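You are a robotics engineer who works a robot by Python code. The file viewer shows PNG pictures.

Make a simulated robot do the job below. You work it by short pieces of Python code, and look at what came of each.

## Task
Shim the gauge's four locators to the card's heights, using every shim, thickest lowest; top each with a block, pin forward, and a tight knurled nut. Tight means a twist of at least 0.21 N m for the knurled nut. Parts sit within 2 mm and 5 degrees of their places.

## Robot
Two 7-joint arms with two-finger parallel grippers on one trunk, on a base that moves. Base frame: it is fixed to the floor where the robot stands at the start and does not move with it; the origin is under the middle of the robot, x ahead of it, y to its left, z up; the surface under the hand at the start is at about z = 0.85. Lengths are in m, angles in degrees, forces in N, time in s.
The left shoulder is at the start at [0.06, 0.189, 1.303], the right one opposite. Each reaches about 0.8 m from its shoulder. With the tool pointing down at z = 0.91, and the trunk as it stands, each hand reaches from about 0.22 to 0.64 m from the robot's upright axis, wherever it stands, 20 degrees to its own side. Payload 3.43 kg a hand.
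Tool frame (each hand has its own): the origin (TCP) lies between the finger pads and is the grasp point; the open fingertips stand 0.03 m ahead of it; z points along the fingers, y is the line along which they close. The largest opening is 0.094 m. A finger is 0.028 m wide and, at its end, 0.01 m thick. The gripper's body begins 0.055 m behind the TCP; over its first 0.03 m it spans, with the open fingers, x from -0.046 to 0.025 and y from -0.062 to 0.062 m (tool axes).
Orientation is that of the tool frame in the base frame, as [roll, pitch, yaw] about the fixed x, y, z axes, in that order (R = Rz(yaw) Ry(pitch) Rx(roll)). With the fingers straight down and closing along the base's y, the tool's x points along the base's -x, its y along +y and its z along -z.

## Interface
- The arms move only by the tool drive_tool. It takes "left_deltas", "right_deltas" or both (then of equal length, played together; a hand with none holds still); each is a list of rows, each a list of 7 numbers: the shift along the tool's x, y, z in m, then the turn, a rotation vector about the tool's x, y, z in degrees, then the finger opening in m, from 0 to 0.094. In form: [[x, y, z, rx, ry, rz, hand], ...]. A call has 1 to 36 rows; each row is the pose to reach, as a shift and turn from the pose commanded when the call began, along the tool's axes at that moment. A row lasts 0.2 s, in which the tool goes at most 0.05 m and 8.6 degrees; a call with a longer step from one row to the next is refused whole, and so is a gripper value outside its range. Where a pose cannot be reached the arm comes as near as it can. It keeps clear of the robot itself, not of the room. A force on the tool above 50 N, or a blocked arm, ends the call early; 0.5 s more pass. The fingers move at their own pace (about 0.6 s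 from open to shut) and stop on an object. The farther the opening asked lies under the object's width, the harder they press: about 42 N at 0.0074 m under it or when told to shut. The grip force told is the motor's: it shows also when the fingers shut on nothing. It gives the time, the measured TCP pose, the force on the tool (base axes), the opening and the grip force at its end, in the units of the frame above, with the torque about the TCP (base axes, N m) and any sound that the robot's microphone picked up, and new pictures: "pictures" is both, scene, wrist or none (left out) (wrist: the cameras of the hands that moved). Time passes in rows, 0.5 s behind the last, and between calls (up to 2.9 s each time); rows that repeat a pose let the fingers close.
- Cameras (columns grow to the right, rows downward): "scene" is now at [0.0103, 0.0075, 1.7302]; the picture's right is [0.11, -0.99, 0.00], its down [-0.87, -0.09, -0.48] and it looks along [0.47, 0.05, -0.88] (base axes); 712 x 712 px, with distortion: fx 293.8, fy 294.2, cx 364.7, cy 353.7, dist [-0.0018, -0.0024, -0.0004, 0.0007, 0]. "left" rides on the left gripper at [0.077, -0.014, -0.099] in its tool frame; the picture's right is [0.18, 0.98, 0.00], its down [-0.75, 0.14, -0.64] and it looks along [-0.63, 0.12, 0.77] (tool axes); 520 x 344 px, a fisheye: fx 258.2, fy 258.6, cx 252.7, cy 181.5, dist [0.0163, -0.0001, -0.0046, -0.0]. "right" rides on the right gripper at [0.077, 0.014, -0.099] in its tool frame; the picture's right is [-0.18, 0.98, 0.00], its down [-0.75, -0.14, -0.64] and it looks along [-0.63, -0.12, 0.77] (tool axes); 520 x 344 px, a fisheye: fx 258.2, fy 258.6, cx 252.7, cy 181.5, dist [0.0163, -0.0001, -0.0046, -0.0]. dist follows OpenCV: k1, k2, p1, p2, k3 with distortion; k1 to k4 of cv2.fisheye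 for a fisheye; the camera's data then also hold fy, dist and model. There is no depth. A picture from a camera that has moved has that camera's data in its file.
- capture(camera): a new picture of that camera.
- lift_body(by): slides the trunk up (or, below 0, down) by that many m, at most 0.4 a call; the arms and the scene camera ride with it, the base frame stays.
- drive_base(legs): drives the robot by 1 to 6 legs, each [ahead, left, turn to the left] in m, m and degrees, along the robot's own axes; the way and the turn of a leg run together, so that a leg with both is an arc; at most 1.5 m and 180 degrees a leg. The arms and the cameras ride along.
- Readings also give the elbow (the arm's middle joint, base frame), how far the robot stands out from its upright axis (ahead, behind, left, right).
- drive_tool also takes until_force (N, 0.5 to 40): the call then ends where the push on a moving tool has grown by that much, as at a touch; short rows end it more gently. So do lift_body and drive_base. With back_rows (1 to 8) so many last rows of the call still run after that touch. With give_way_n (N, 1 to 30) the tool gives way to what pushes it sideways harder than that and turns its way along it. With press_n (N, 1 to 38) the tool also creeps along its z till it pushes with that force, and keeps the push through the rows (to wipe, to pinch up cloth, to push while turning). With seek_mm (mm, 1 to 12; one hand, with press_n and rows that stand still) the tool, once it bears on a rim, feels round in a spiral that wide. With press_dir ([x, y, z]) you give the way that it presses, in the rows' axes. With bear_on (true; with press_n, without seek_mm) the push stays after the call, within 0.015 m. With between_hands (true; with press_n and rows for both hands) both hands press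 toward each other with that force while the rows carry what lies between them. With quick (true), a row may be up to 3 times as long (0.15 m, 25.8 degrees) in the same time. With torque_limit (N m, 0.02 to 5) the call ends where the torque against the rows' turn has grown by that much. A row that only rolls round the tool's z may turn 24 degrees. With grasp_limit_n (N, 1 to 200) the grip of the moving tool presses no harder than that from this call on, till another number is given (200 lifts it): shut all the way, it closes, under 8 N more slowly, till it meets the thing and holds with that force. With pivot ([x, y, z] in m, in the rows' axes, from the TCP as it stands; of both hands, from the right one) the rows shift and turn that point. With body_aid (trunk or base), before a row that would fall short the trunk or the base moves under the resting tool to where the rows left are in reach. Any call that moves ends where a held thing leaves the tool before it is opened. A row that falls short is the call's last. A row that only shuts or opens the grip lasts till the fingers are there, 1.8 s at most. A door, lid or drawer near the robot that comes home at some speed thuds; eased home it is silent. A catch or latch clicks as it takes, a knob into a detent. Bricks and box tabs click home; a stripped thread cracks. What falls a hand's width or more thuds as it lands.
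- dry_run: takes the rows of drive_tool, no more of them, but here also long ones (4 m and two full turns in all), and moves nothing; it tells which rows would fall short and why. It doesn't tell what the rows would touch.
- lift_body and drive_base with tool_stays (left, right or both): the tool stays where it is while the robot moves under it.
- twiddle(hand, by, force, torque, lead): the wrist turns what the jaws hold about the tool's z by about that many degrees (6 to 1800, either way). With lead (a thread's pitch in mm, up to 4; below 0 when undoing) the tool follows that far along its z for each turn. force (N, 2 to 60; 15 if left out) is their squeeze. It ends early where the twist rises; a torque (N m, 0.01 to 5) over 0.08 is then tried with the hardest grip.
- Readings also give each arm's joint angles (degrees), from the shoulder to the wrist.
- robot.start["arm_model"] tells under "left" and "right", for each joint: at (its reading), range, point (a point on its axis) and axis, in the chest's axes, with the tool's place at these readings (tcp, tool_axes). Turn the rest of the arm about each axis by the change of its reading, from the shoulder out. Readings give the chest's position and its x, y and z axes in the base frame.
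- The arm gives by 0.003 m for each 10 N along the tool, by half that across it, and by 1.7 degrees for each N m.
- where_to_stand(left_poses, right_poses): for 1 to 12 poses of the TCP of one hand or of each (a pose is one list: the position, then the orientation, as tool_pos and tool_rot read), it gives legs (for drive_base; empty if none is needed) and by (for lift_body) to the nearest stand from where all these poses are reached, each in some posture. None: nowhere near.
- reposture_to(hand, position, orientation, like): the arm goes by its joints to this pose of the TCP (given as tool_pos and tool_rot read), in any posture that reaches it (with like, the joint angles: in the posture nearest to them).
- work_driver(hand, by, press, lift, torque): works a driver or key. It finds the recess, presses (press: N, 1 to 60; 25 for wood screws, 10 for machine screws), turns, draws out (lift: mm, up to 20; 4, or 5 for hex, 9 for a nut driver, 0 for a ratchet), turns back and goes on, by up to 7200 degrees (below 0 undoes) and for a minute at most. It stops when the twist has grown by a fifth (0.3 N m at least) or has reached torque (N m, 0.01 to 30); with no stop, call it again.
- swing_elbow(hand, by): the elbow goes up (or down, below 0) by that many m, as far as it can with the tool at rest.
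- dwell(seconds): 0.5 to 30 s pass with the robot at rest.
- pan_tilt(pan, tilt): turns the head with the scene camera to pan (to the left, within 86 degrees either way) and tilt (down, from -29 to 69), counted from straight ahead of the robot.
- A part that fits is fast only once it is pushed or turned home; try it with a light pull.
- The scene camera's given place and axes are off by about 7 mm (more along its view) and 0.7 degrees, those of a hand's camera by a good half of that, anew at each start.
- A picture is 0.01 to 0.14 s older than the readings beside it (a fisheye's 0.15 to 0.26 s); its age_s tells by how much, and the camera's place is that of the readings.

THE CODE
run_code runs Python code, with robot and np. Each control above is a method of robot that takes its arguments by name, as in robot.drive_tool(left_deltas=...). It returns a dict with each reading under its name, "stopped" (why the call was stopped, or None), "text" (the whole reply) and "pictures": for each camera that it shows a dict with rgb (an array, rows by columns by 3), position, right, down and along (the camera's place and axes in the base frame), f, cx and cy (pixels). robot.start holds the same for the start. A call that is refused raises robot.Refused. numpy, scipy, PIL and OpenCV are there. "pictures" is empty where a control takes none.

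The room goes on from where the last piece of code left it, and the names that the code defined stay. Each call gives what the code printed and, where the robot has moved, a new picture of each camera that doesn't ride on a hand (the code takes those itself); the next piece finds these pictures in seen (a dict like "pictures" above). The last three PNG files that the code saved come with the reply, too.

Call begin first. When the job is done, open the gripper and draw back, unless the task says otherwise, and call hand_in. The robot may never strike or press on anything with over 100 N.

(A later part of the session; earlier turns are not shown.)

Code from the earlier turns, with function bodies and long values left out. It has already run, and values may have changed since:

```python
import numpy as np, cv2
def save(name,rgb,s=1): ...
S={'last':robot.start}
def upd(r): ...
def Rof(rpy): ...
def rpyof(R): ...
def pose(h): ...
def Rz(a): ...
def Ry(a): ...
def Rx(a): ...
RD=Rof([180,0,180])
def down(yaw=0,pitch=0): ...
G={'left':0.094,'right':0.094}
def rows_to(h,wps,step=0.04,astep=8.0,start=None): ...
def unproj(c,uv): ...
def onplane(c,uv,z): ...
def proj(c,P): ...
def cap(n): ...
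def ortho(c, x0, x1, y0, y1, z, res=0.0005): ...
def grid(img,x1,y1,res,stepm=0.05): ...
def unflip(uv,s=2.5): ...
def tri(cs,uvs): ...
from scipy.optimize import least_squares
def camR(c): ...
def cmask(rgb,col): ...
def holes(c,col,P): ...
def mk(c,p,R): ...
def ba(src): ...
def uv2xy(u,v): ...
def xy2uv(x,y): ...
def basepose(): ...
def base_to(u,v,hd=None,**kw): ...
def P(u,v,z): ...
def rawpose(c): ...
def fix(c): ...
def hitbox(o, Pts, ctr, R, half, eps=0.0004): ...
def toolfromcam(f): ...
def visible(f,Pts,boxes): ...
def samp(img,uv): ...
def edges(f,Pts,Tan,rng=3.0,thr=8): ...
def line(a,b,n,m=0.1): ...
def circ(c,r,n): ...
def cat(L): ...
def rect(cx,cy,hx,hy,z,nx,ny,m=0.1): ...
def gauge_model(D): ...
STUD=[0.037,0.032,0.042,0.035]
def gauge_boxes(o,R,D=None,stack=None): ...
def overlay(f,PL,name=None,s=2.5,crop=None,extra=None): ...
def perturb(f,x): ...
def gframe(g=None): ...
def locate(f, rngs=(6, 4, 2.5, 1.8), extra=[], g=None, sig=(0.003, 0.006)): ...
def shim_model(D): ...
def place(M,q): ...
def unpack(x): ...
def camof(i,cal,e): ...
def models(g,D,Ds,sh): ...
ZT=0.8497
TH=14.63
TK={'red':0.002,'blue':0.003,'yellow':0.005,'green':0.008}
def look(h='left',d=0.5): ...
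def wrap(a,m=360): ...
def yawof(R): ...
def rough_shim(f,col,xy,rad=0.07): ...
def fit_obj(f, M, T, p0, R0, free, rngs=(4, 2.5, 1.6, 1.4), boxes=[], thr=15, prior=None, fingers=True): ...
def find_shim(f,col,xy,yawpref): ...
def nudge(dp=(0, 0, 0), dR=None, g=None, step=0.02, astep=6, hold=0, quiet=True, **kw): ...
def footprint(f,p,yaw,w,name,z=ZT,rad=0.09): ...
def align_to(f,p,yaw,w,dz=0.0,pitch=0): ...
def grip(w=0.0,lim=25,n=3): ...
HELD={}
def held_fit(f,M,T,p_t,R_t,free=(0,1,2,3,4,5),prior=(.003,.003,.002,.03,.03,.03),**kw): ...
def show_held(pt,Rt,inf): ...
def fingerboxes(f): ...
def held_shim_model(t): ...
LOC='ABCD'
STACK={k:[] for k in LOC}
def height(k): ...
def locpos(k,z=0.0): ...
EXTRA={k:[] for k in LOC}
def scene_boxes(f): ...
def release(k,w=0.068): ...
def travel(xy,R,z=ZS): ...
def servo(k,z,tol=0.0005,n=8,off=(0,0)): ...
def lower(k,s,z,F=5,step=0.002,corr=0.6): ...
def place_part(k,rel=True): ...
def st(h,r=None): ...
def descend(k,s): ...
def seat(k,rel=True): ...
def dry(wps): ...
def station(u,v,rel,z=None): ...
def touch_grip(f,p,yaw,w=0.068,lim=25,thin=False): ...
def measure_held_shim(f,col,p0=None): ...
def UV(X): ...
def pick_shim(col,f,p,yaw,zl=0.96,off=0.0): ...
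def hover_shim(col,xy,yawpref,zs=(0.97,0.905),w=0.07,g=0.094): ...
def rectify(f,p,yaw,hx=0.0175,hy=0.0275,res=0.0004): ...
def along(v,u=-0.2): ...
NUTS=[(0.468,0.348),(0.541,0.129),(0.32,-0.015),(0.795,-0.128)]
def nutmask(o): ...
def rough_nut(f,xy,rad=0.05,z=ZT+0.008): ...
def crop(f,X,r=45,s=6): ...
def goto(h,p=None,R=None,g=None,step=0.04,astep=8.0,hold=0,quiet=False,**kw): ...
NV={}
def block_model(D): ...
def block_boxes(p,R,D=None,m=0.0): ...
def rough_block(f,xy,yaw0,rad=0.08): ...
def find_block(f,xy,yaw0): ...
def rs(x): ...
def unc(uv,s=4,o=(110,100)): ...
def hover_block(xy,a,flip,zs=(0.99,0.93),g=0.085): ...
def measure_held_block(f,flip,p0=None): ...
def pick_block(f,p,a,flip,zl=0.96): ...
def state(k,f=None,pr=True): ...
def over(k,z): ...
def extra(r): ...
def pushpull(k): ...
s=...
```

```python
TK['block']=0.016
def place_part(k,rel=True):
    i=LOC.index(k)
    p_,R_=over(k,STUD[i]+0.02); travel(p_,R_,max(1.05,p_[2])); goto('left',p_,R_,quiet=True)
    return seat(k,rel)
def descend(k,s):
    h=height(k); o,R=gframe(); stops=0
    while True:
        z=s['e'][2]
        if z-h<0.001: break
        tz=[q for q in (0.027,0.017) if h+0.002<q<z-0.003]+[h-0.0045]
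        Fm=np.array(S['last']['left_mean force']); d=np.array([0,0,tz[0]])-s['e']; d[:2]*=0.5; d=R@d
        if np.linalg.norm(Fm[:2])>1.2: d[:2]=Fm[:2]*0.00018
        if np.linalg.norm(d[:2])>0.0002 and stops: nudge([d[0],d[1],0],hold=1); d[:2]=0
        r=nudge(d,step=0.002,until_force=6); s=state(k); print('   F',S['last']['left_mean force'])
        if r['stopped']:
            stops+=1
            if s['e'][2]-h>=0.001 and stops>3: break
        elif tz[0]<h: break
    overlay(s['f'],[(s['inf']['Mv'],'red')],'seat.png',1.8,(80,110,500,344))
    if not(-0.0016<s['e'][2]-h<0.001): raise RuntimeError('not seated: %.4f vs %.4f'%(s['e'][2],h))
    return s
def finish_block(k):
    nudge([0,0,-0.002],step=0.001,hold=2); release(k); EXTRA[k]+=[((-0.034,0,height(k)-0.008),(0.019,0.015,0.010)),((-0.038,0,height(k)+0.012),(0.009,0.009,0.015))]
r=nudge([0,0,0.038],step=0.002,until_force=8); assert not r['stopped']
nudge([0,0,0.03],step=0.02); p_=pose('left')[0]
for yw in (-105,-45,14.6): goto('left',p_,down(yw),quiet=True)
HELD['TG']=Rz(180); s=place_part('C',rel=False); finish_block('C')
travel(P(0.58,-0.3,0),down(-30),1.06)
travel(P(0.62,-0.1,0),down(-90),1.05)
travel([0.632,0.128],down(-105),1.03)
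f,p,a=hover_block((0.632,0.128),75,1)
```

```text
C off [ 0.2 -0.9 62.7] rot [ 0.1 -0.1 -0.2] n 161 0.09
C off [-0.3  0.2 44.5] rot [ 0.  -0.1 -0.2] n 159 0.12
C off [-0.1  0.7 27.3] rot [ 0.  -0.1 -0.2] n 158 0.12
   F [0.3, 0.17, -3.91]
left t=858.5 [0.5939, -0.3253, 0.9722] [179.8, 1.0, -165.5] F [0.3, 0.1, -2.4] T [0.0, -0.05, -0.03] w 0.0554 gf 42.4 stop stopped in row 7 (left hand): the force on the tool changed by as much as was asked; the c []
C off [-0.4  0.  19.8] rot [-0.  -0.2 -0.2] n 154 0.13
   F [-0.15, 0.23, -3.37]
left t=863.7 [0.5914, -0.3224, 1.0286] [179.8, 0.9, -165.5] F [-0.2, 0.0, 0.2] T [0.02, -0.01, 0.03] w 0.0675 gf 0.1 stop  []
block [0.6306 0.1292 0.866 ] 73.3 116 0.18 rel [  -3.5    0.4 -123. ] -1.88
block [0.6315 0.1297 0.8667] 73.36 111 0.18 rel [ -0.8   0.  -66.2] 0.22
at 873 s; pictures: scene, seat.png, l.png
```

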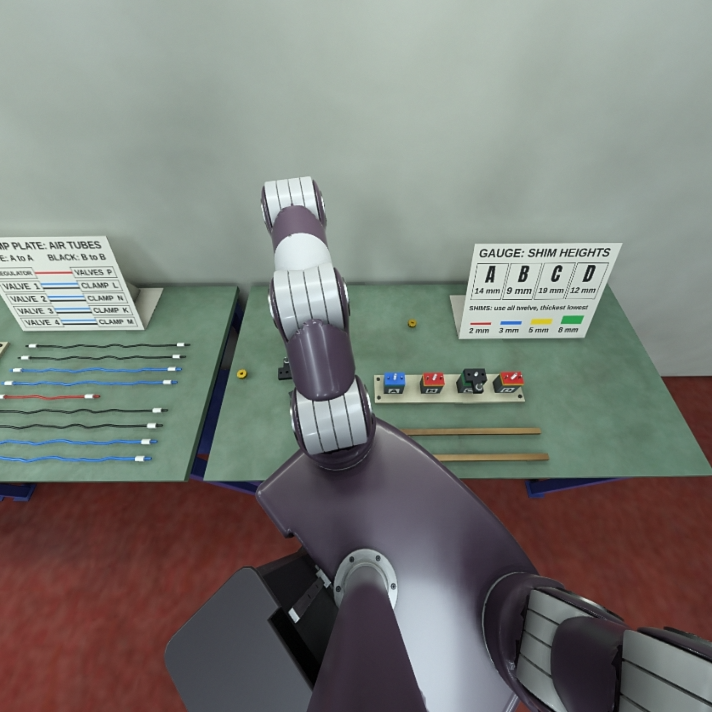

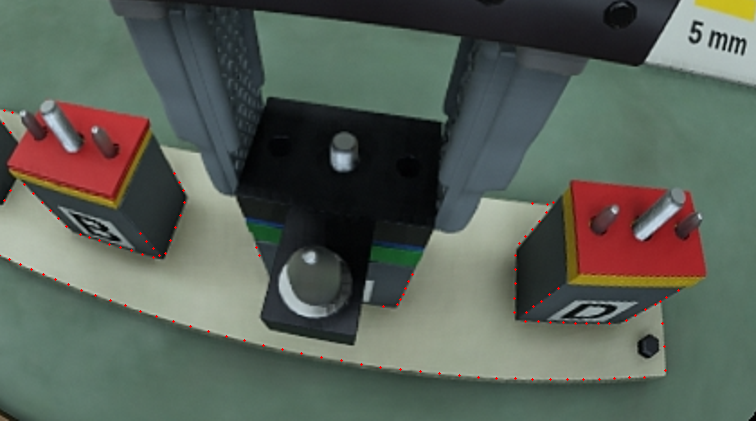

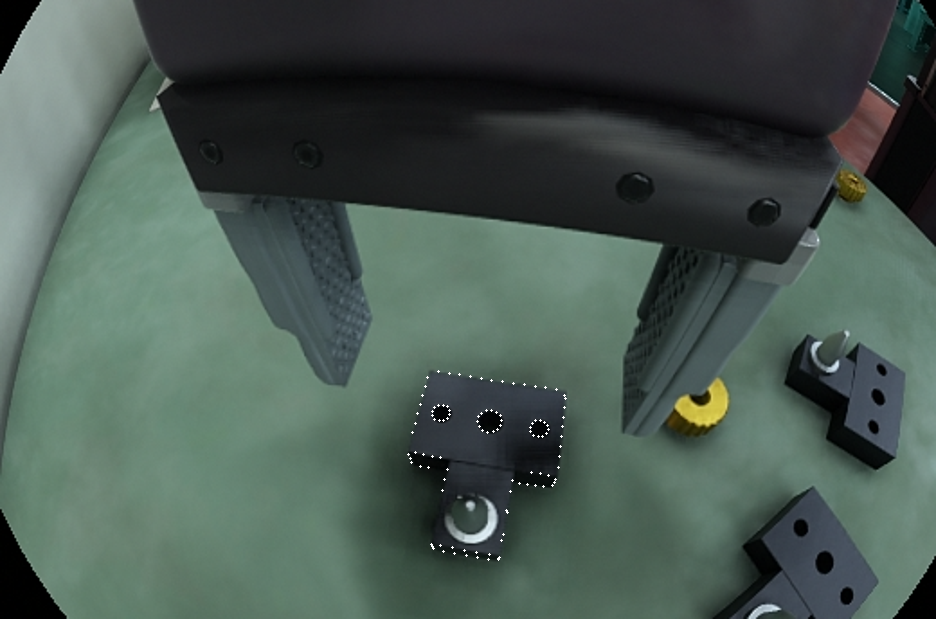

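```python
ZS=1.05
pick_block(f,p,a,1); HELD['TG']=Rz(180)
nudge([0,0,1.05-pose('left')[0][2]],step=0.03)
goto('left',P(0.58,-0.25,1.05),down(-45),quiet=True)
goto('left',P(0.52,-0.45,1.05),down(0),quiet=True)
dry([over('D',0.095),over('D',0.01)])
s=place_part('D',rel=False); finish_block('D')
```

```text
left t=877.4 [0.6296, 0.1282, 0.882] [179.9, 0.1, 73.2] F [-0.2, -0.2, -0.2] T [0.09, -0.04, -0.03] w 0.0553 gf 41.8 stop  []
load [-0.01, 0.26, -3.7]
in hand [ 0.35  0.27 15.75] [ 0.15 -0.26  0.02] 101 0.18
dry: every row is in reach
D off [ 0.1  0.1 56. ] rot [ 0.   0.2 -0.2] n 127 0.12
D off [ 0.3  0.5 38.3] rot [ 0.   0.1 -0.2] n 120 0.1
D off [-0.5 -0.1 38.4] rot [ 0.   0.2 -0.2] n 119 0.09
D off [ 0.7 -0.9 26.6] rot [-0.   0.1 -0.2] n 114 0.12
   F [-0.03, -0.3, -3.29]
D off [-0.4  0.1 17.2] rot [-0.   0.  -0.2] n 104 0.11
   F [-0.13, -0.12, -3.28]
left t=897.3 [0.6221, -0.4318, 0.9639] [179.8, 0.0, -165.6] F [-0.7, 0.8, -3.4] T [0.0, -0.06, 0.01] w 0.0553 gf 42.6 stop stopped in row 5 (left hand): the force on the tool changed by as much as was asked; the c []
D off [ 0.4 -0.7 12. ] rot [ 0.1  0.2 -0.2] n 106 0.1
   F [-1.15, 1.72, -2.54]
left t=902.9 [0.6217, -0.433, 1.0527] [179.8, 0.0, -165.6] F [0.1, 0.4, -0.1] T [-0.01, -0.04, 0.01] w 0.0676 gf 0.1 stop  []
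at 903 s; pictures: scene, h.png, seat.png
```

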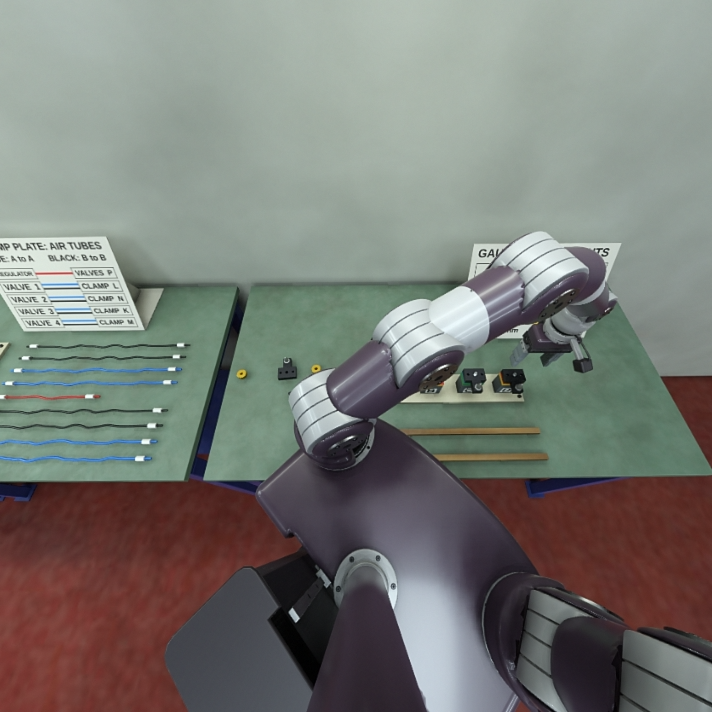

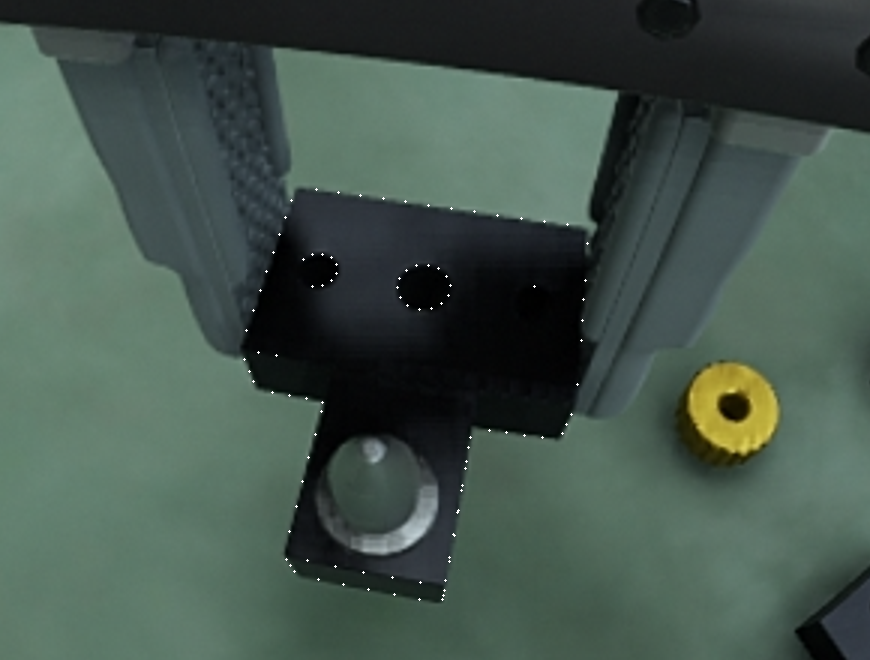

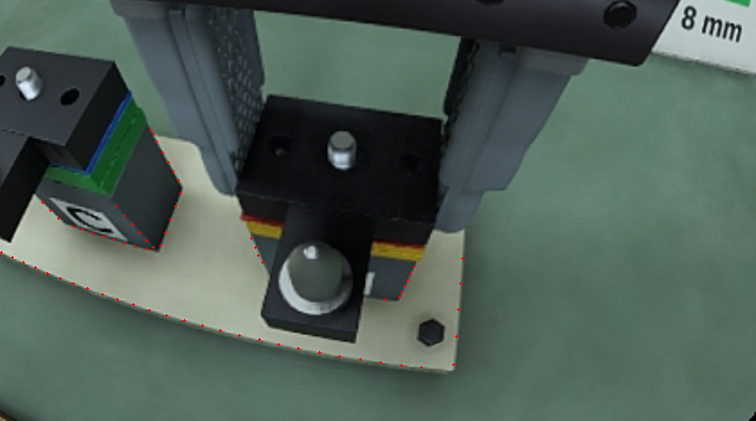

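```python
travel(P(0.56,-0.3,0),down(50),1.06)
travel(P(0.58,-0.05,0),down(120),1.05)
travel([0.50,0.222],down(200),1.03); print(S['last']['left_joint angles'])
f,p,a=hover_block((0.50,0.222),20,1)
```

```text
[83.4, 24.4, 26.3, 111.7, 1.0, 17.5, 146.3]
block [0.5081 0.2163 0.8662] 20.6 122 0.19 rel [   7.9   -7.9 -124.1] 0.5
block [0.509  0.2162 0.8671] 20.42 126 0.23 rel [ -1.2   0.  -65. ] -0.26
at 914 s; pictures: scene, l.png
```

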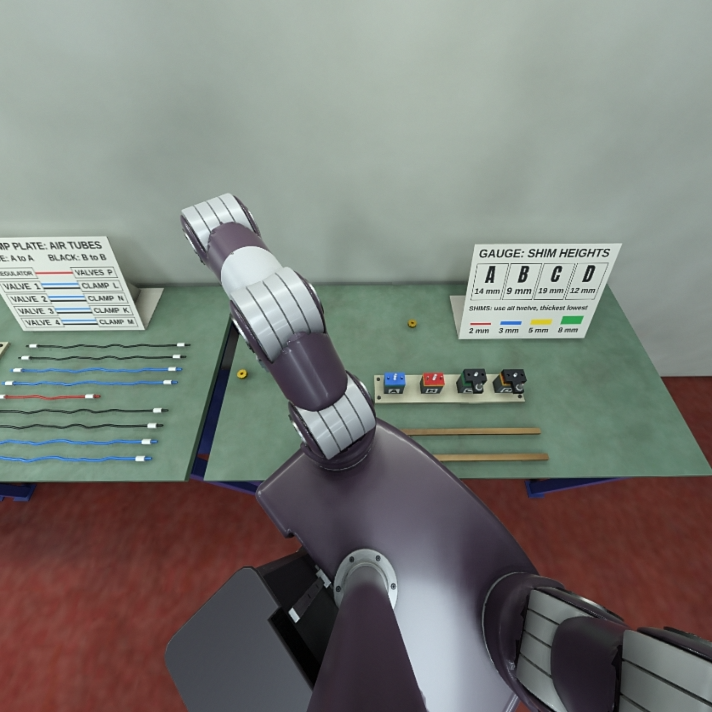

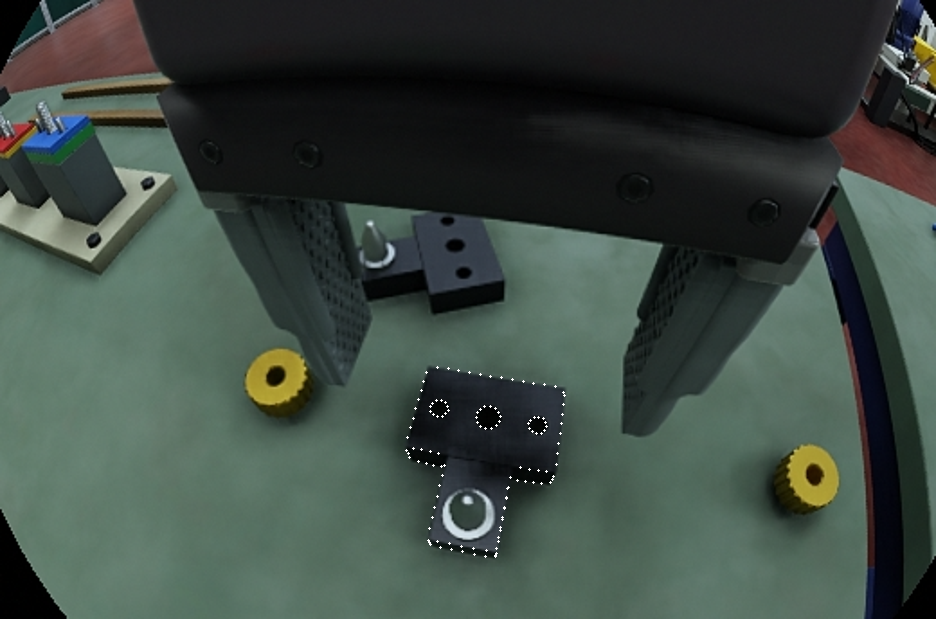

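```python
pick_block(f,p,a,1); HELD['TG']=Rz(180)
nudge([0,0,1.05-pose('left')[0][2]],step=0.03)
goto('left',P(0.60,-0.05,1.05),down(120),quiet=True)
goto('left',P(0.55,-0.26,1.05),down(45),quiet=True)
s=place_part('B',rel=False); finish_block('B')
travel(P(0.57,-0.12,0),down(70),1.05)
dry([(np.r_[0.437,0.153,1.03],down(137)),(np.r_[0.437,0.153,0.88],down(137))])
travel([0.437,0.153],down(137),1.03); print(S['last']['left_joint angles'])
f,p,a=hover_block((0.437,0.153),-43,1)
```

```text
left t=918.0 [0.51, 0.2141, 0.8814] [-179.9, 0.2, 20.7] F [0.3, 0.3, 3.0] T [-0.17, 0.05, 0.02] w 0.0555 gf 41.9 stop  []
load [-0.14, 0.3, -3.47]
in hand [-0.76  0.2  15.67] [ 0.1  -1.03 -0.12] 117 0.21
B off [ 1.2  1.  51.4] rot [-0.   0.2 -0.1] n 130 0.12
B off [-0.2 -0.2 34.1] rot [-0.   0.2 -0. ] n 116 0.11
B off [-0.9 -1.  26.6] rot [-0.   0.2 -0.1] n 114 0.1
   F [0.3, 0.17, -3.49]
B off [-0.6 -0.7 16.2] rot [-0.1  0.2 -0.1] n 115 0.12
   F [1.4, 0.44, -3.25]
left t=937.5 [0.5649, -0.2172, 0.961] [179.9, 0.7, -165.3] F [-0.3, 0.6, -4.1] T [0.0, -0.02, -0.02] w 0.0555 gf 42.1 stop stopped in row 6 (left hand): the force on the tool changed by as much as was asked; the c []
B off [0.4 0.2 9.6] rot [-0.   0.3 -0.1] n 108 0.12
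   F [-1.14, 0.3, -3.56]
left t=942.9 [0.563, -0.2194, 1.0493] [179.9, 0.8, -165.3] F [0.4, -0.1, 0.0] T [0.01, 0.01, 0.02] w 0.0676 gf 0.0 stop  []
dry: every row is in reach
[85.4, 9.8, 38.8, 124.6, 4.6, 6.8, 77.9]
block [0.4389 0.155  0.8665] -44.55 121 0.12 rel [   2.3    0.3 -124. ] -1.52
block [0.4393 0.1535 0.8667] -44.49 122 0.15 rel [ -1.4   2.4 -63.4] 0.01
at 951 s; pictures: scene, h.png, seat.png, l.png
```

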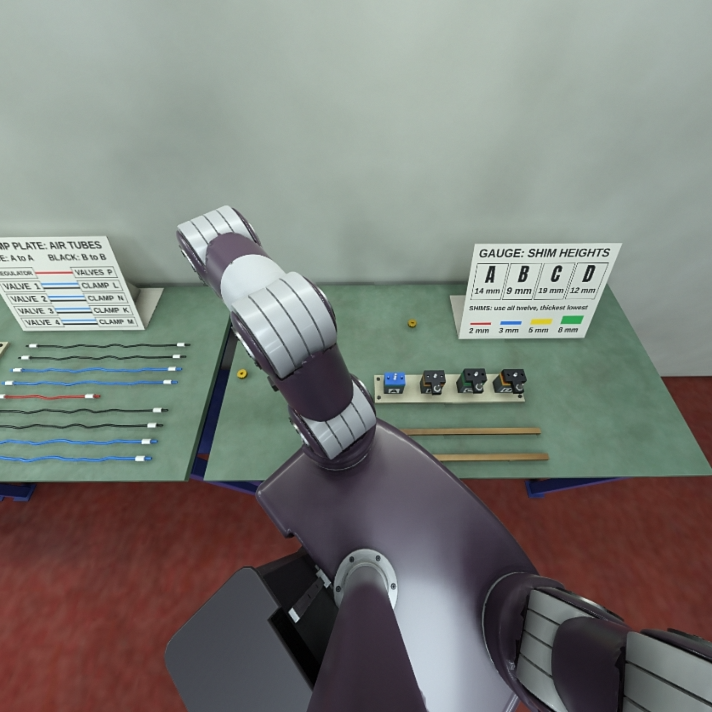

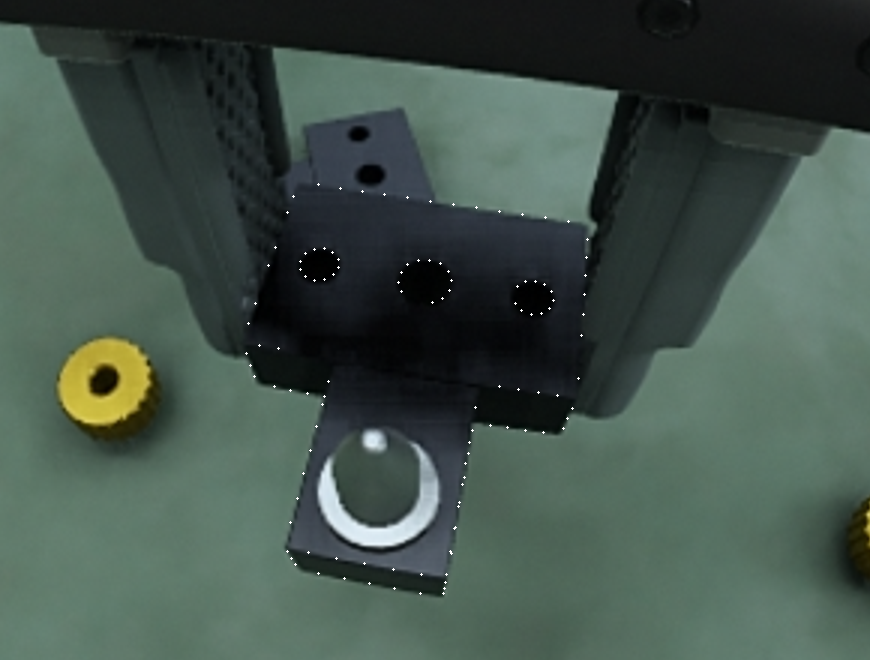

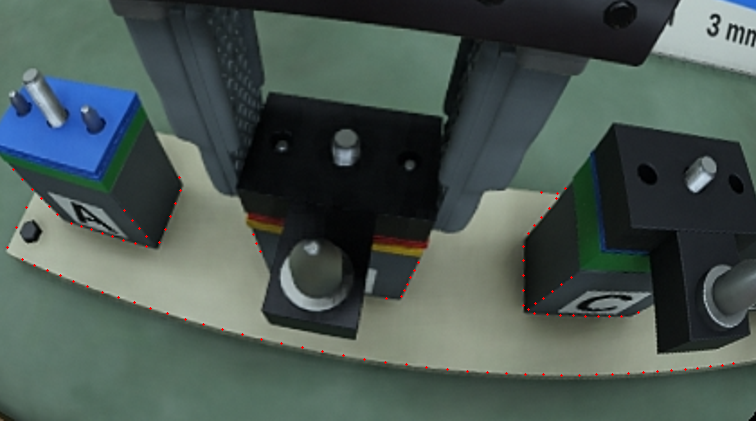

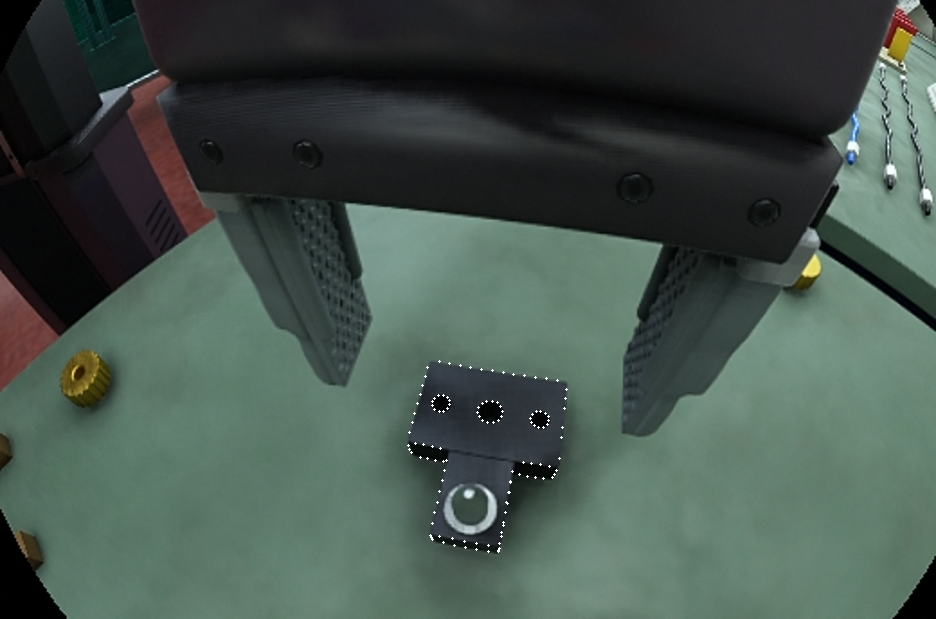

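```python
pick_block(f,p,a,1); HELD['TG']=Rz(180); print(S['last']['left_joint angles'])
nudge([0,0,1.03-pose('left')[0][2]],step=0.02); print(S['last']['left_joint angles'])
goto('left',P(0.57,-0.08,1.05),down(80),quiet=True)
goto('left',P(0.55,-0.2,1.05),down(30),quiet=True); print(S['last']['left_joint angles'])
dry([over('A',0.095),over('A',0.01)])
s=place_part('A',rel=False); finish_block('A'); print(STACK)
```

```text
left t=955.2 [0.4387, 0.1559, 0.8809] [-180.0, -0.1, -44.5] F [-1.8, 0.0, 1.2] T [-0.09, 0.09, -0.04] w 0.0554 gf 41.9 stop  []
load [0.25, -0.14, -3.58]
in hand [ 0.99  0.35 14.85] [ 0.36 -0.69 -0.04] 114 0.2
[84.6, 21.3, 47.6, 114.4, -0.5, -3.2, 82.1]
[84.5, 26.0, 15.6, 138.2, -0.9, 0.3, 82.6]
[27.0, 22.9, 16.8, 128.3, 0.1, 11.9, 33.4]
dry: every row is in reach
A off [ 1.7 -0.2 55.5] rot [-0.1  0.   0.1] n 84 0.11
A off [-0.3 -0.2 39.6] rot [-0.2  0.1  0.1] n 81 0.13
A off [ 0.1  0.2 27.3] rot [-0.2  0.1  0.1] n 81 0.12
   F [-0.12, -0.14, -3.19]
A off [-0.4 -0.5 17.9] rot [-0.2  0.   0.1] n 78 0.11
   F [-0.07, 0.19, -3.5]
left t=974.0 [0.5366, -0.1121, 0.965] [179.9, 0.7, -165.1] F [0.7, -0.2, -1.7] T [-0.01, -0.04, 0.01] w 0.0554 gf 41.9 stop stopped in row 5 (left hand): the force on the tool changed by as much as was asked; the c []
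A off [-0.2 -0.3 14. ] rot [-0.2  0.   0.1] n 76 0.13
   F [0.55, 0.04, -2.1]
left t=979.7 [0.5354, -0.1145, 1.0472] [179.6, 0.8, -165.2] F [-0.7, 0.0, -0.4] T [-0.03, -0.01, -0.02] w 0.0675 gf 0.1 stop  []
{'A': ['green', 'blue', 'blue', 'block'], 'B': ['yellow', 'red', 'red', 'block'], 'C': ['green', 'green', 'blue', 'block'], 'D': ['yellow', 'yellow', 'red', 'block']}
at 980 s; pictures: scene, h.png, seat.png
```

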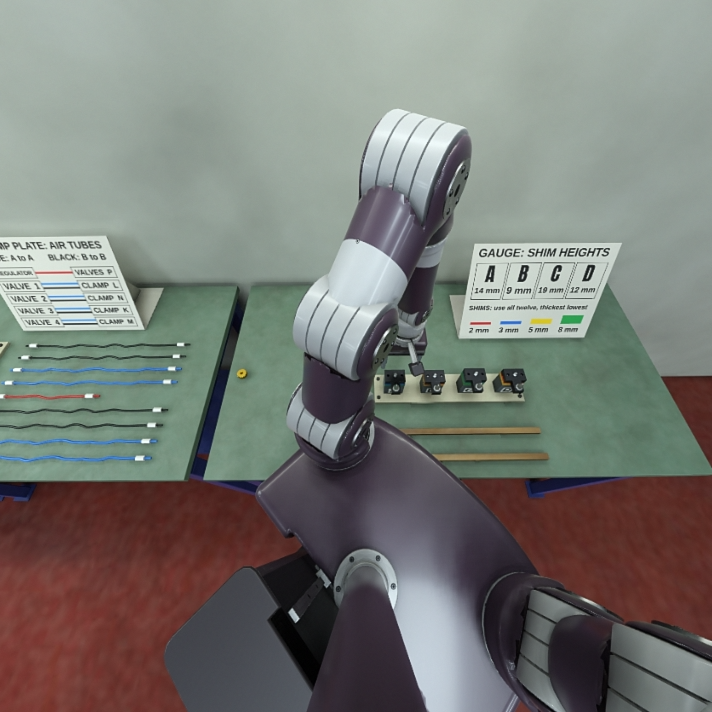

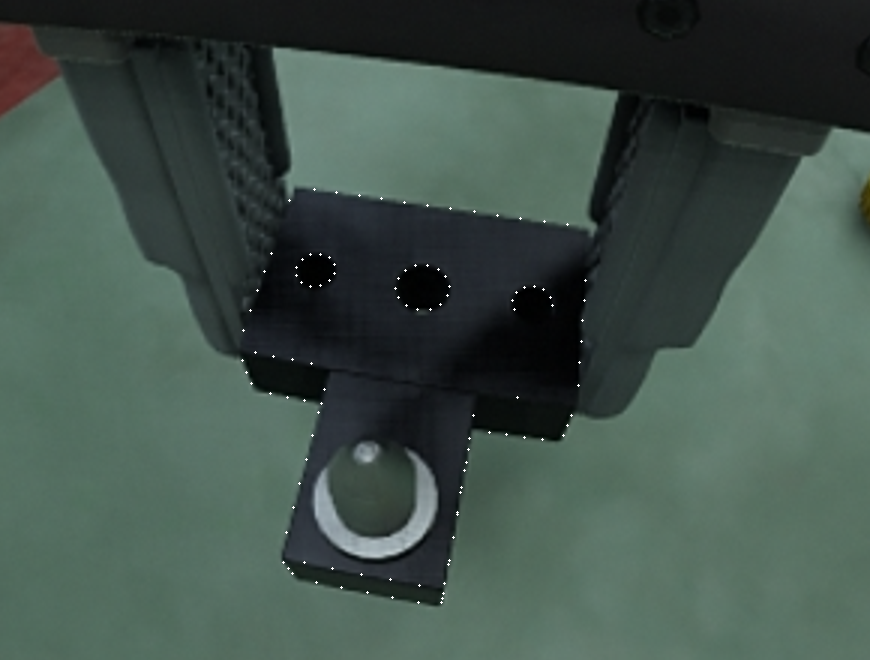

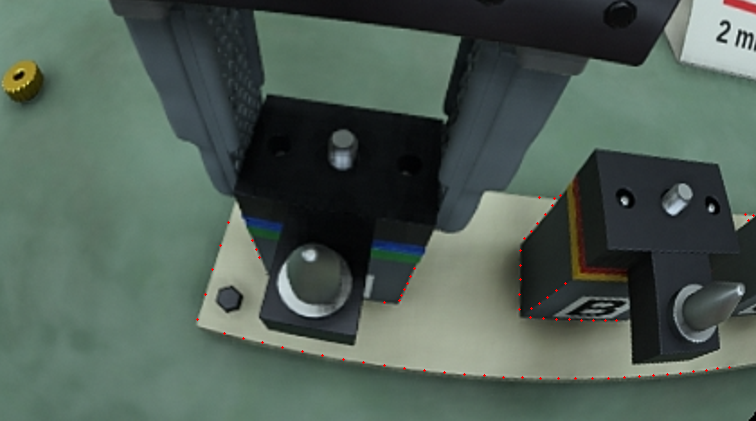

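```python
ND=dict(r=0.0137,t=0.014,rh=0.0047)
def nut_pts(f,p,D=None):
    D=D or ND; M1,T1=circ((0,0,0),D['r'],60); M2,T2=circ((0,0,-D['t']),D['r'],60); M3,T3=circ((0,0,0),D['rh'],20)
    d=f['position']-p; h=d[:2]/np.linalg.norm(d[:2]); k=M2[:,:2]@h>0.35*D['r']
    return np.r_[M1,M2[k],M3],np.r_[T1,T2[k],T3]
def find_nut(f,xy):
    xy=rough_nut(f,xy); p=np.r_[xy,ZT+ND['t']]; M,T=nut_pts(f,p)
    p,R,inf=fit_obj(f,M,T,p,np.eye(3),[0,1],rngs=(5,3,2,2),thr=10); return p,inf
fs=NV[0]+NV[1]; ps=[find_nut(f,NUTS[0 if i<3 else 1])[0] for i,f in enumerate(fs)]
for it in range(3):
    ms=[]
    for f,p in zip(fs,ps):
        M,T=nut_pts(f,p); e,n,ok,_=edges(f,p+M,T,2.5,10); ms.append((ok,e,n,p.copy()))
    def rs(x):
        D=dict(r=x[0],t=x[1],rh=x[2]); o=[]
        for i,(f,(ok,e,n,p0)) in enumerate(zip(fs,ms)):
            M,_=nut_pts(f,p0,D); o.append((((proj(f,np.r_[x[3+2*i:5+2*i],ZT+x[1]]+M)-e)*n).sum(1))[ok])
        return np.concatenate(o)
    s=least_squares(rs,np.r_[ND['r'],ND['t'],ND['rh'],np.concatenate([p[:2] for p in ps])],loss='cauchy',f_scale=0.5,x_scale=1e-3)
    ND.update(r=s.x[0],t=s.x[1],rh=s.x[2]); ps=[np.r_[s.x[3+2*i:5+2*i],ZT+ND['t']] for i in range(6)]
print(ND,np.round(ps,4))
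def hover_nut(xy,yaw,zs=(0.98,0.915)):
    for z in zs:
        goto('left',np.r_[xy[:2],z],down(yaw),g=0.06,quiet=True); f=look(); p,inf=find_nut(f,xy[:2]); xy=p
        print('nut',p.round(4),inf['n'],round(inf['med'],2),'rel',((p-toolfromcam(f)[0])*1e3).round(1))
    overlay(f,[(inf['Mv'],'white')],'l.png',3,(150,140,400,300)); return f,p
travel(NUTS[1],down(TH),1.05)
f,p=hover_nut(NUTS[1],TH); print(S['last']['left_joint angles'])
```

```text
{'r': np.float64(0.014223550164065984), 't': np.float64(0.012312976481439556), 'rh': np.float64(0.004966421864888202)} [[0.4715 0.352  0.862 ]
 [0.4693 0.3521 0.862 ]
 [0.468  0.3515 0.862 ]
 [0.5449 0.1317 0.862 ]
 [0.5442 0.1339 0.862 ]
 [0.5414 0.1335 0.862 ]]
nut [0.5437 0.1327 0.862 ] 103 0.24 rel [  -1.7    1.8 -121. ]
nut [0.5455 0.1318 0.862 ] 90 0.45 rel [ -2.2   2.3 -52.9]
[64.8, 41.7, 33.7, 105.4, -2.8, -0.8, -16.7]
at 985 s; pictures: scene, l.png
```

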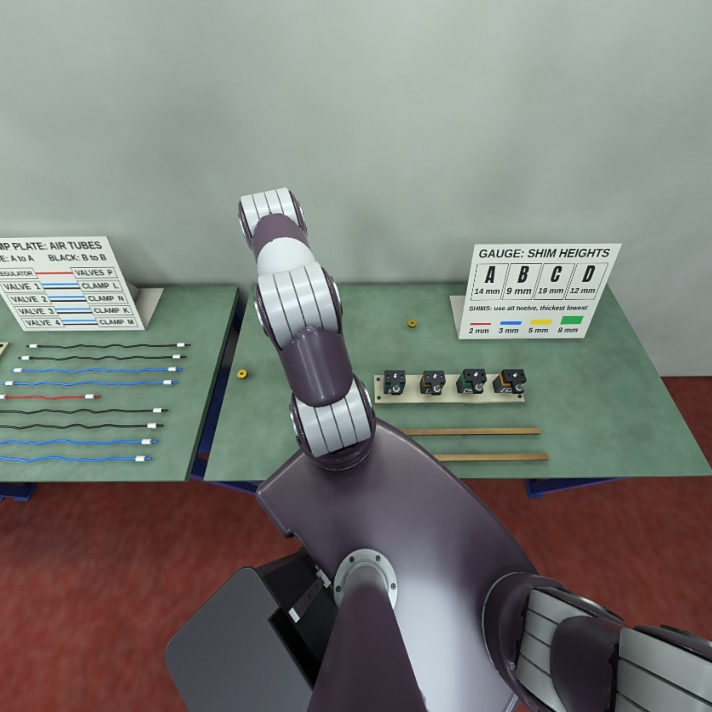

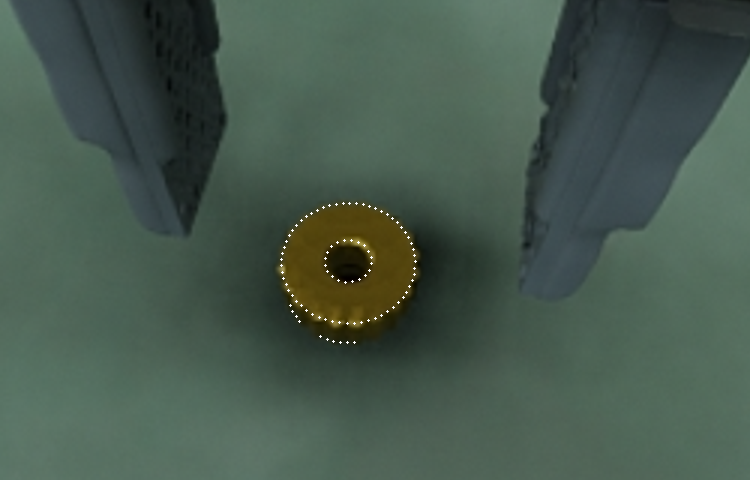

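```python
nudge([-0.003,0.002,-0.008],g=0.004,hold=3)
r=nudge([0,0,-0.02],step=0.001,until_force=2.5); print('nut height',pose('left')[0][2]-0.03-0.8502)
hN=pose('left')[0][2]-0.03-0.8502
nudge([0,0,0.015],g=0.004); nudge([0,0,0.003],g=0.06,hold=2)
for t_ in (0.013,0.014,0.015,0.016):
    ND.update(t=t_,r=0.0144,rh=0.0049); q=[find_nut(f,NUTS[0 if i<3 else 1]) for i,f in enumerate(fs)]; X=np.array([k[0] for k in q])
    print(t_,(X[:3].std(0)*1e3).round(2),(X[3:].std(0)*1e3).round(2),np.mean([k[1]['med'] for k in q]).round(2))
```

```text
left t=989.2 [0.5417, 0.1338, 0.8977] [-179.9, -0.1, -165.4] F [0.1, 0.7, 1.4] T [0.04, 0.01, -0.01] w 0.0052 gf 0.4 stop stopped in row 13 (left hand): the force on the tool changed by as much as was asked; the  []
nut height 0.01750000000000007
0.013 [1.4  0.22 0.  ] [1.37 0.8  0.  ] 0.37
0.014 [1.08 0.14 0.  ] [1.2  0.57 0.  ] 0.47
0.015 [0.74 0.15 0.  ] [1.04 0.31 0.  ] 0.57
0.016 [0.45 0.32 0.  ] [0.84 0.24 0.  ] 0.65
at 991 s; pictures: scene
```

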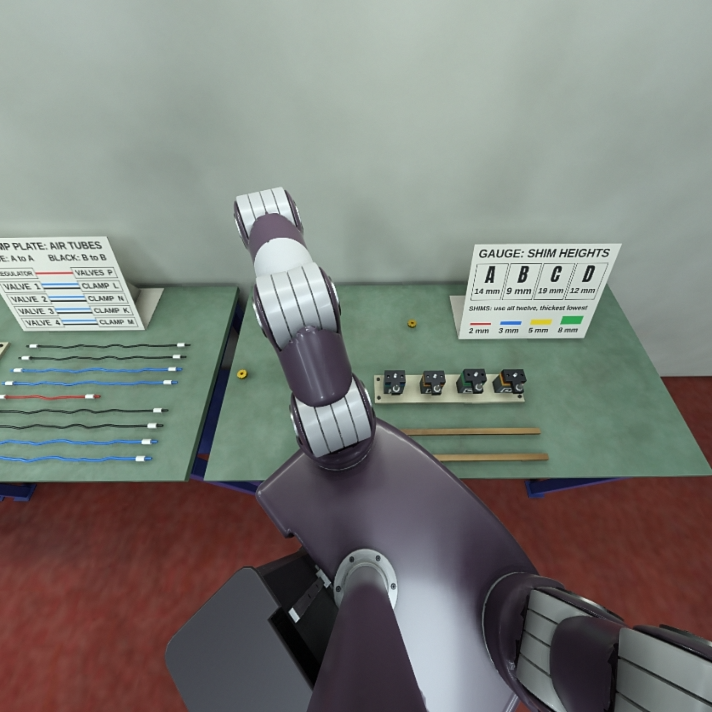

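```python
ND.update(H=0.0178,t=0.0125,r=0.0139,rh=0.0048)
def find_nut(f,xy):
    xy=rough_nut(f,xy,z=ZT+0.012); p=np.r_[xy,ZT+ND['H']]; M,T=nut_pts(f,p)
    p,R,inf=fit_obj(f,M,T,p,np.eye(3),[0,1],rngs=(5,3,2,2),thr=10); return p,inf
q=[find_nut(f,NUTS[0 if i<3 else 1]) for i,f in enumerate(fs)]; print(np.round([k[0] for k in q],4)[:,:2].tolist(),[round(k[1]['med'],2) for k in q])
AX=np.array([-0.0004,0.00035,0])
def measure_held_nut(f,zt):
    tp,tR=toolfromcam(f); p=tp+tR@(AX+[0,0,zt]); M,T=nut_pts(f,p)
    pt,Rt,inf=held_fit(f,M,T,AX+[0,0,zt],tR.T,free=(0,1),prior=(.003,.003,1,1,1,1),rngs=(4,3,2,2),thr=10)
    print('nut in hand',(pt*1e3).round(2),inf['n'],round(inf['med'],2))
    HELD.update(p=pt,R=RD.T,t=ND['H'],boxes=[((0,0,-0.009),(0.017,0.017,0.011))],inf=inf,col='nut'); return inf
def pick_nut(f,p,yaw):
    align_to(f,p-down(yaw)@AX,yaw,0.044,dz=0.903-toolfromcam(f)[0][2])
    # find the bench with the fingertips, then rise to the head
    r=nudge([0,0,-0.016],step=0.004,until_force=3); assert not r['stopped']
    r=nudge([0,0,-0.012],step=0.001,until_force=2.5); assert r['stopped'] and abs(pose('left')[0][2]-0.88)<0.002
    f=look(); tp,tR=toolfromcam(f); p,inf=find_nut(f,p[:2]); rel0=tR.T@(p-tp); d=tR@(rel0-AX); d[2]=0.0052
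    nudge(d,hold=1)
    f=look(); z1=toolfromcam(f)[0][2]; zt=0.0307-ND['H']+np.clip(z1-0.8802,0.0045,0.006)
    r=grip(lim=25); assert abs(r['left_gripper_width']-0.029)<0.003
    nudge([0,0,0.008],step=0.002); nudge([0,0,0.05],step=0.02)
    f=look(); inf=measure_held_nut(f,zt); overlay(f,[(inf['Mv'],'white')],'h.png',4,(200,160,340,270))
f,p=hover_nut(NUTS[1],TH,zs=(0.915,))
pick_nut(f,p,TH)
```

```text
[[0.4691, 0.3505], [0.4692, 0.3493], [0.4703, 0.35], [0.5425, 0.1322], [0.5426, 0.132], [0.5421, 0.1313]] [0.32, 0.38, 0.42, 0.39, 0.29, 0.3]
nut [0.5415 0.1313 0.8675] 92 0.36 rel [ -3.4   1.7 -47.4]
left t=996.7 [0.5407, 0.1308, 0.8798] [-179.9, 0.2, -165.3] F [0.2, -0.6, 0.3] T [0.01, -0.02, -0.03] w 0.0441 gf 0.0 stop stopped in row 10 (left hand): the force on the tool changed by as much as was asked; the  []
left t=999.6 [0.5413, 0.131, 0.8856] [179.8, 0.4, -165.2] F [2.2, 0.4, 1.2] T [0.03, 0.0, -0.01] w 0.027 gf 22.4 stop  []
nut in hand [-0.3   0.3  18.05] 90 0.53
at 1003 s; pictures: scene, l.png, h.png
```

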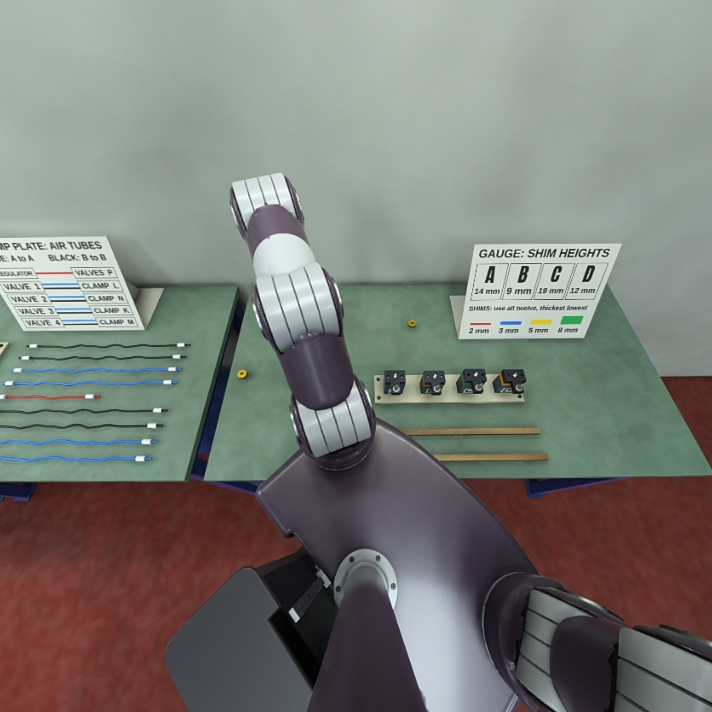

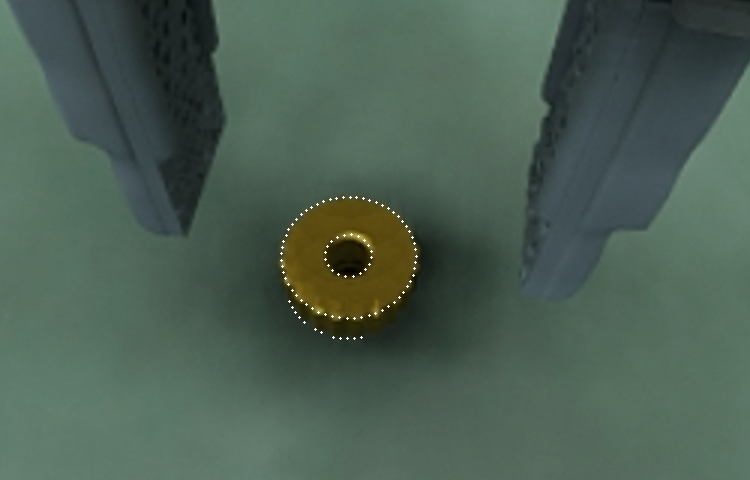

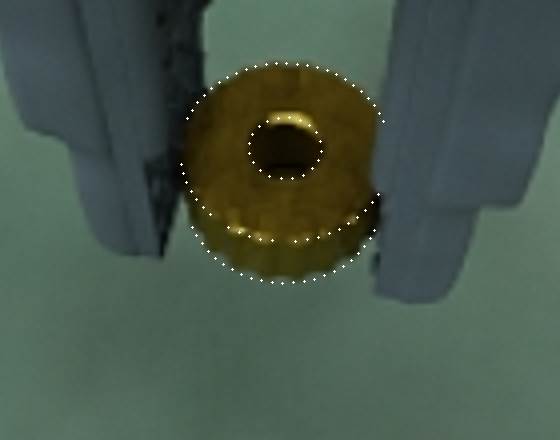

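```python
def nut_on(k):
    i=LOC.index(k); HELD['TG']=Rz(45)
    p_,R_=over(k,STUD[i]+0.03); travel(p_,R_,1.06); goto('left',p_,R_,quiet=True)
    s=servo(k,STUD[i]+0.003); assert s['ok']
    o,R=gframe(); d=np.array([0,0,STUD[i]-0.006])-s['e']; d[:2]*=0.4
    r=nudge(R@d,step=0.001,until_force=3); s=state(k); print('F',S['last']['left_mean force'],extra(r),'above block',round((s['e'][2]-height(k))*1e3,1))
    overlay(s['f'],[(s['inf']['Mv'],'red')],'seat.png',2.2,(80,110,500,344)); return s
s=nut_on('C'); print(S['last']['left_joint angles'])
```

```text
C off [ 0.8  1.2 73. ] rot [0.2 0.  0. ] n 76 0.11
C off [-0.3 -0.6 44.7] rot [ 0.2  0.  -0. ] n 56 0.11
C off [-0.2 -0.6 44.7] rot [ 0.2  0.  -0. ] n 56 0.11
C off [ 0.  -0.4 45.4] rot [ 0.1  0.  -0. ] n 56 0.12
left t=1014.6 [0.593, -0.3251, 0.995] [179.9, 0.1, -120.4] F [-1.4, 0.4, -0.6] T [-0.01, 0.0, 0.03] w 0.0268 gf 22.4 stop stopped in row 7 (left hand): the force on the tool changed by as much as was asked; the c []
C off [ 0.1  0.2 39.9] rot [ 0.2  0.1 -0. ] n 57 0.11
F [-1.19, 0.09, -0.62] ["stopped in row 7 (left hand): the force on the tool changed by as much as was asked; the commanded pose now lies on the row's line, as far along as the tool got"] above block 4.9
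[-13.7, 42.2, 18.9, 93.4, -0.2, 25.6, 104.2]
at 1015 s; pictures: scene, seat.png
```

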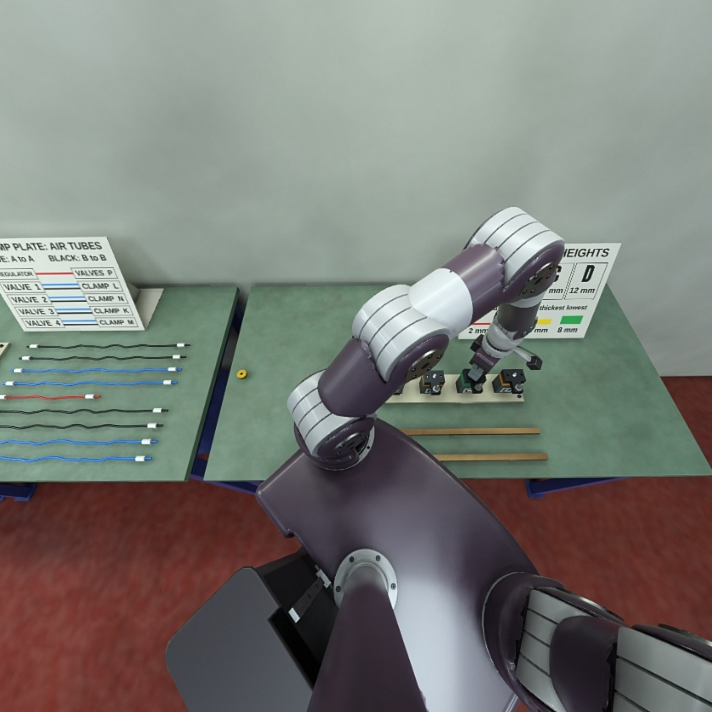

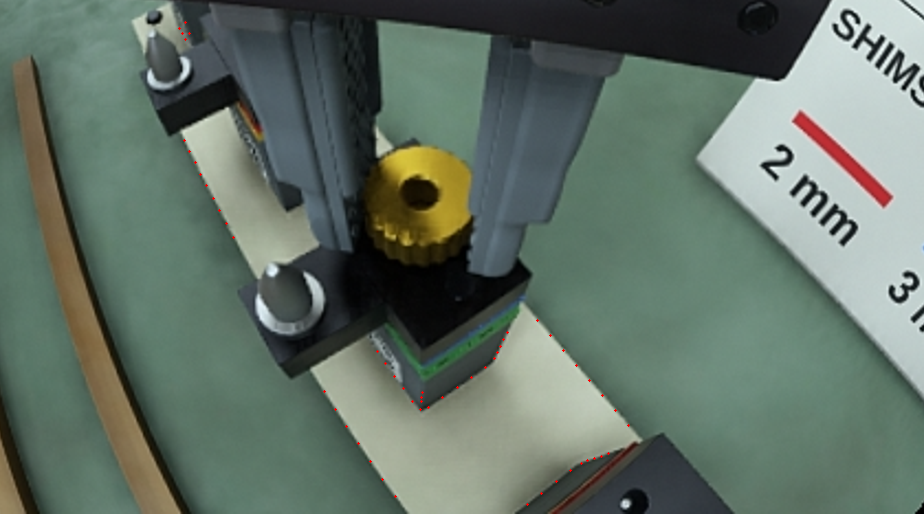

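```python
def turn(deg,n,g=0.0,lead=0.0,**kw):
    rows=[[0,0,lead*deg/360*(i+1)/n,0,0,deg*(i+1)/n,g] for i in range(n)]
    G['left']=g
    return upd(robot.drive_tool(left_deltas=rows,**kw))
r=upd(robot.drive_tool(left_deltas=[[0,0,0,0,0,0,0.0]]*5,press_n=4)); st('left')
r=turn(90,12,press_n=4,torque_limit=0.15); st('left'); print(extra(r)); s=state('C'); print(S['last']['left_mean force'])
for i in range(2):
    r=nudge([0,0,0.002],step=0.0005,hold=2,until_force=6); s=state('C'); print('  F',S['last']['left_mean force'],extra(r))
    if r['stopped']: break
```

```text
left t=1016.3 [0.593, -0.3251, 0.995] [179.9, 0.1, -120.4] F [-1.3, -0.2, 4.0] T [0.05, 0.04, -0.02] w 0.0268 gf 22.3 stop  []
left t=1019.2 [0.5928, -0.3249, 0.9947] [179.8, 0.0, 149.8] F [-0.7, 0.2, 4.1] T [-0.01, 0.01, 0.01] w 0.0268 gf 21.7 stop  []
[]
C off [ 0.4 -0.1 39.4] rot [  0.2  -0.1 -90. ] n 86 0.11
[-0.14, 0.41, 2.89]
C off [ 0.4 -0.1 39.3] rot [  0.3  -0.1 -90. ] n 85 0.12
  F [-0.92, 0.15, -3.64] []
C off [ 0.4 -0.1 39.5] rot [  0.3   0.  -89.9] n 86 0.13
  F [-2.05, 0.61, -7.16] []
at 1024 s; pictures: scene
```

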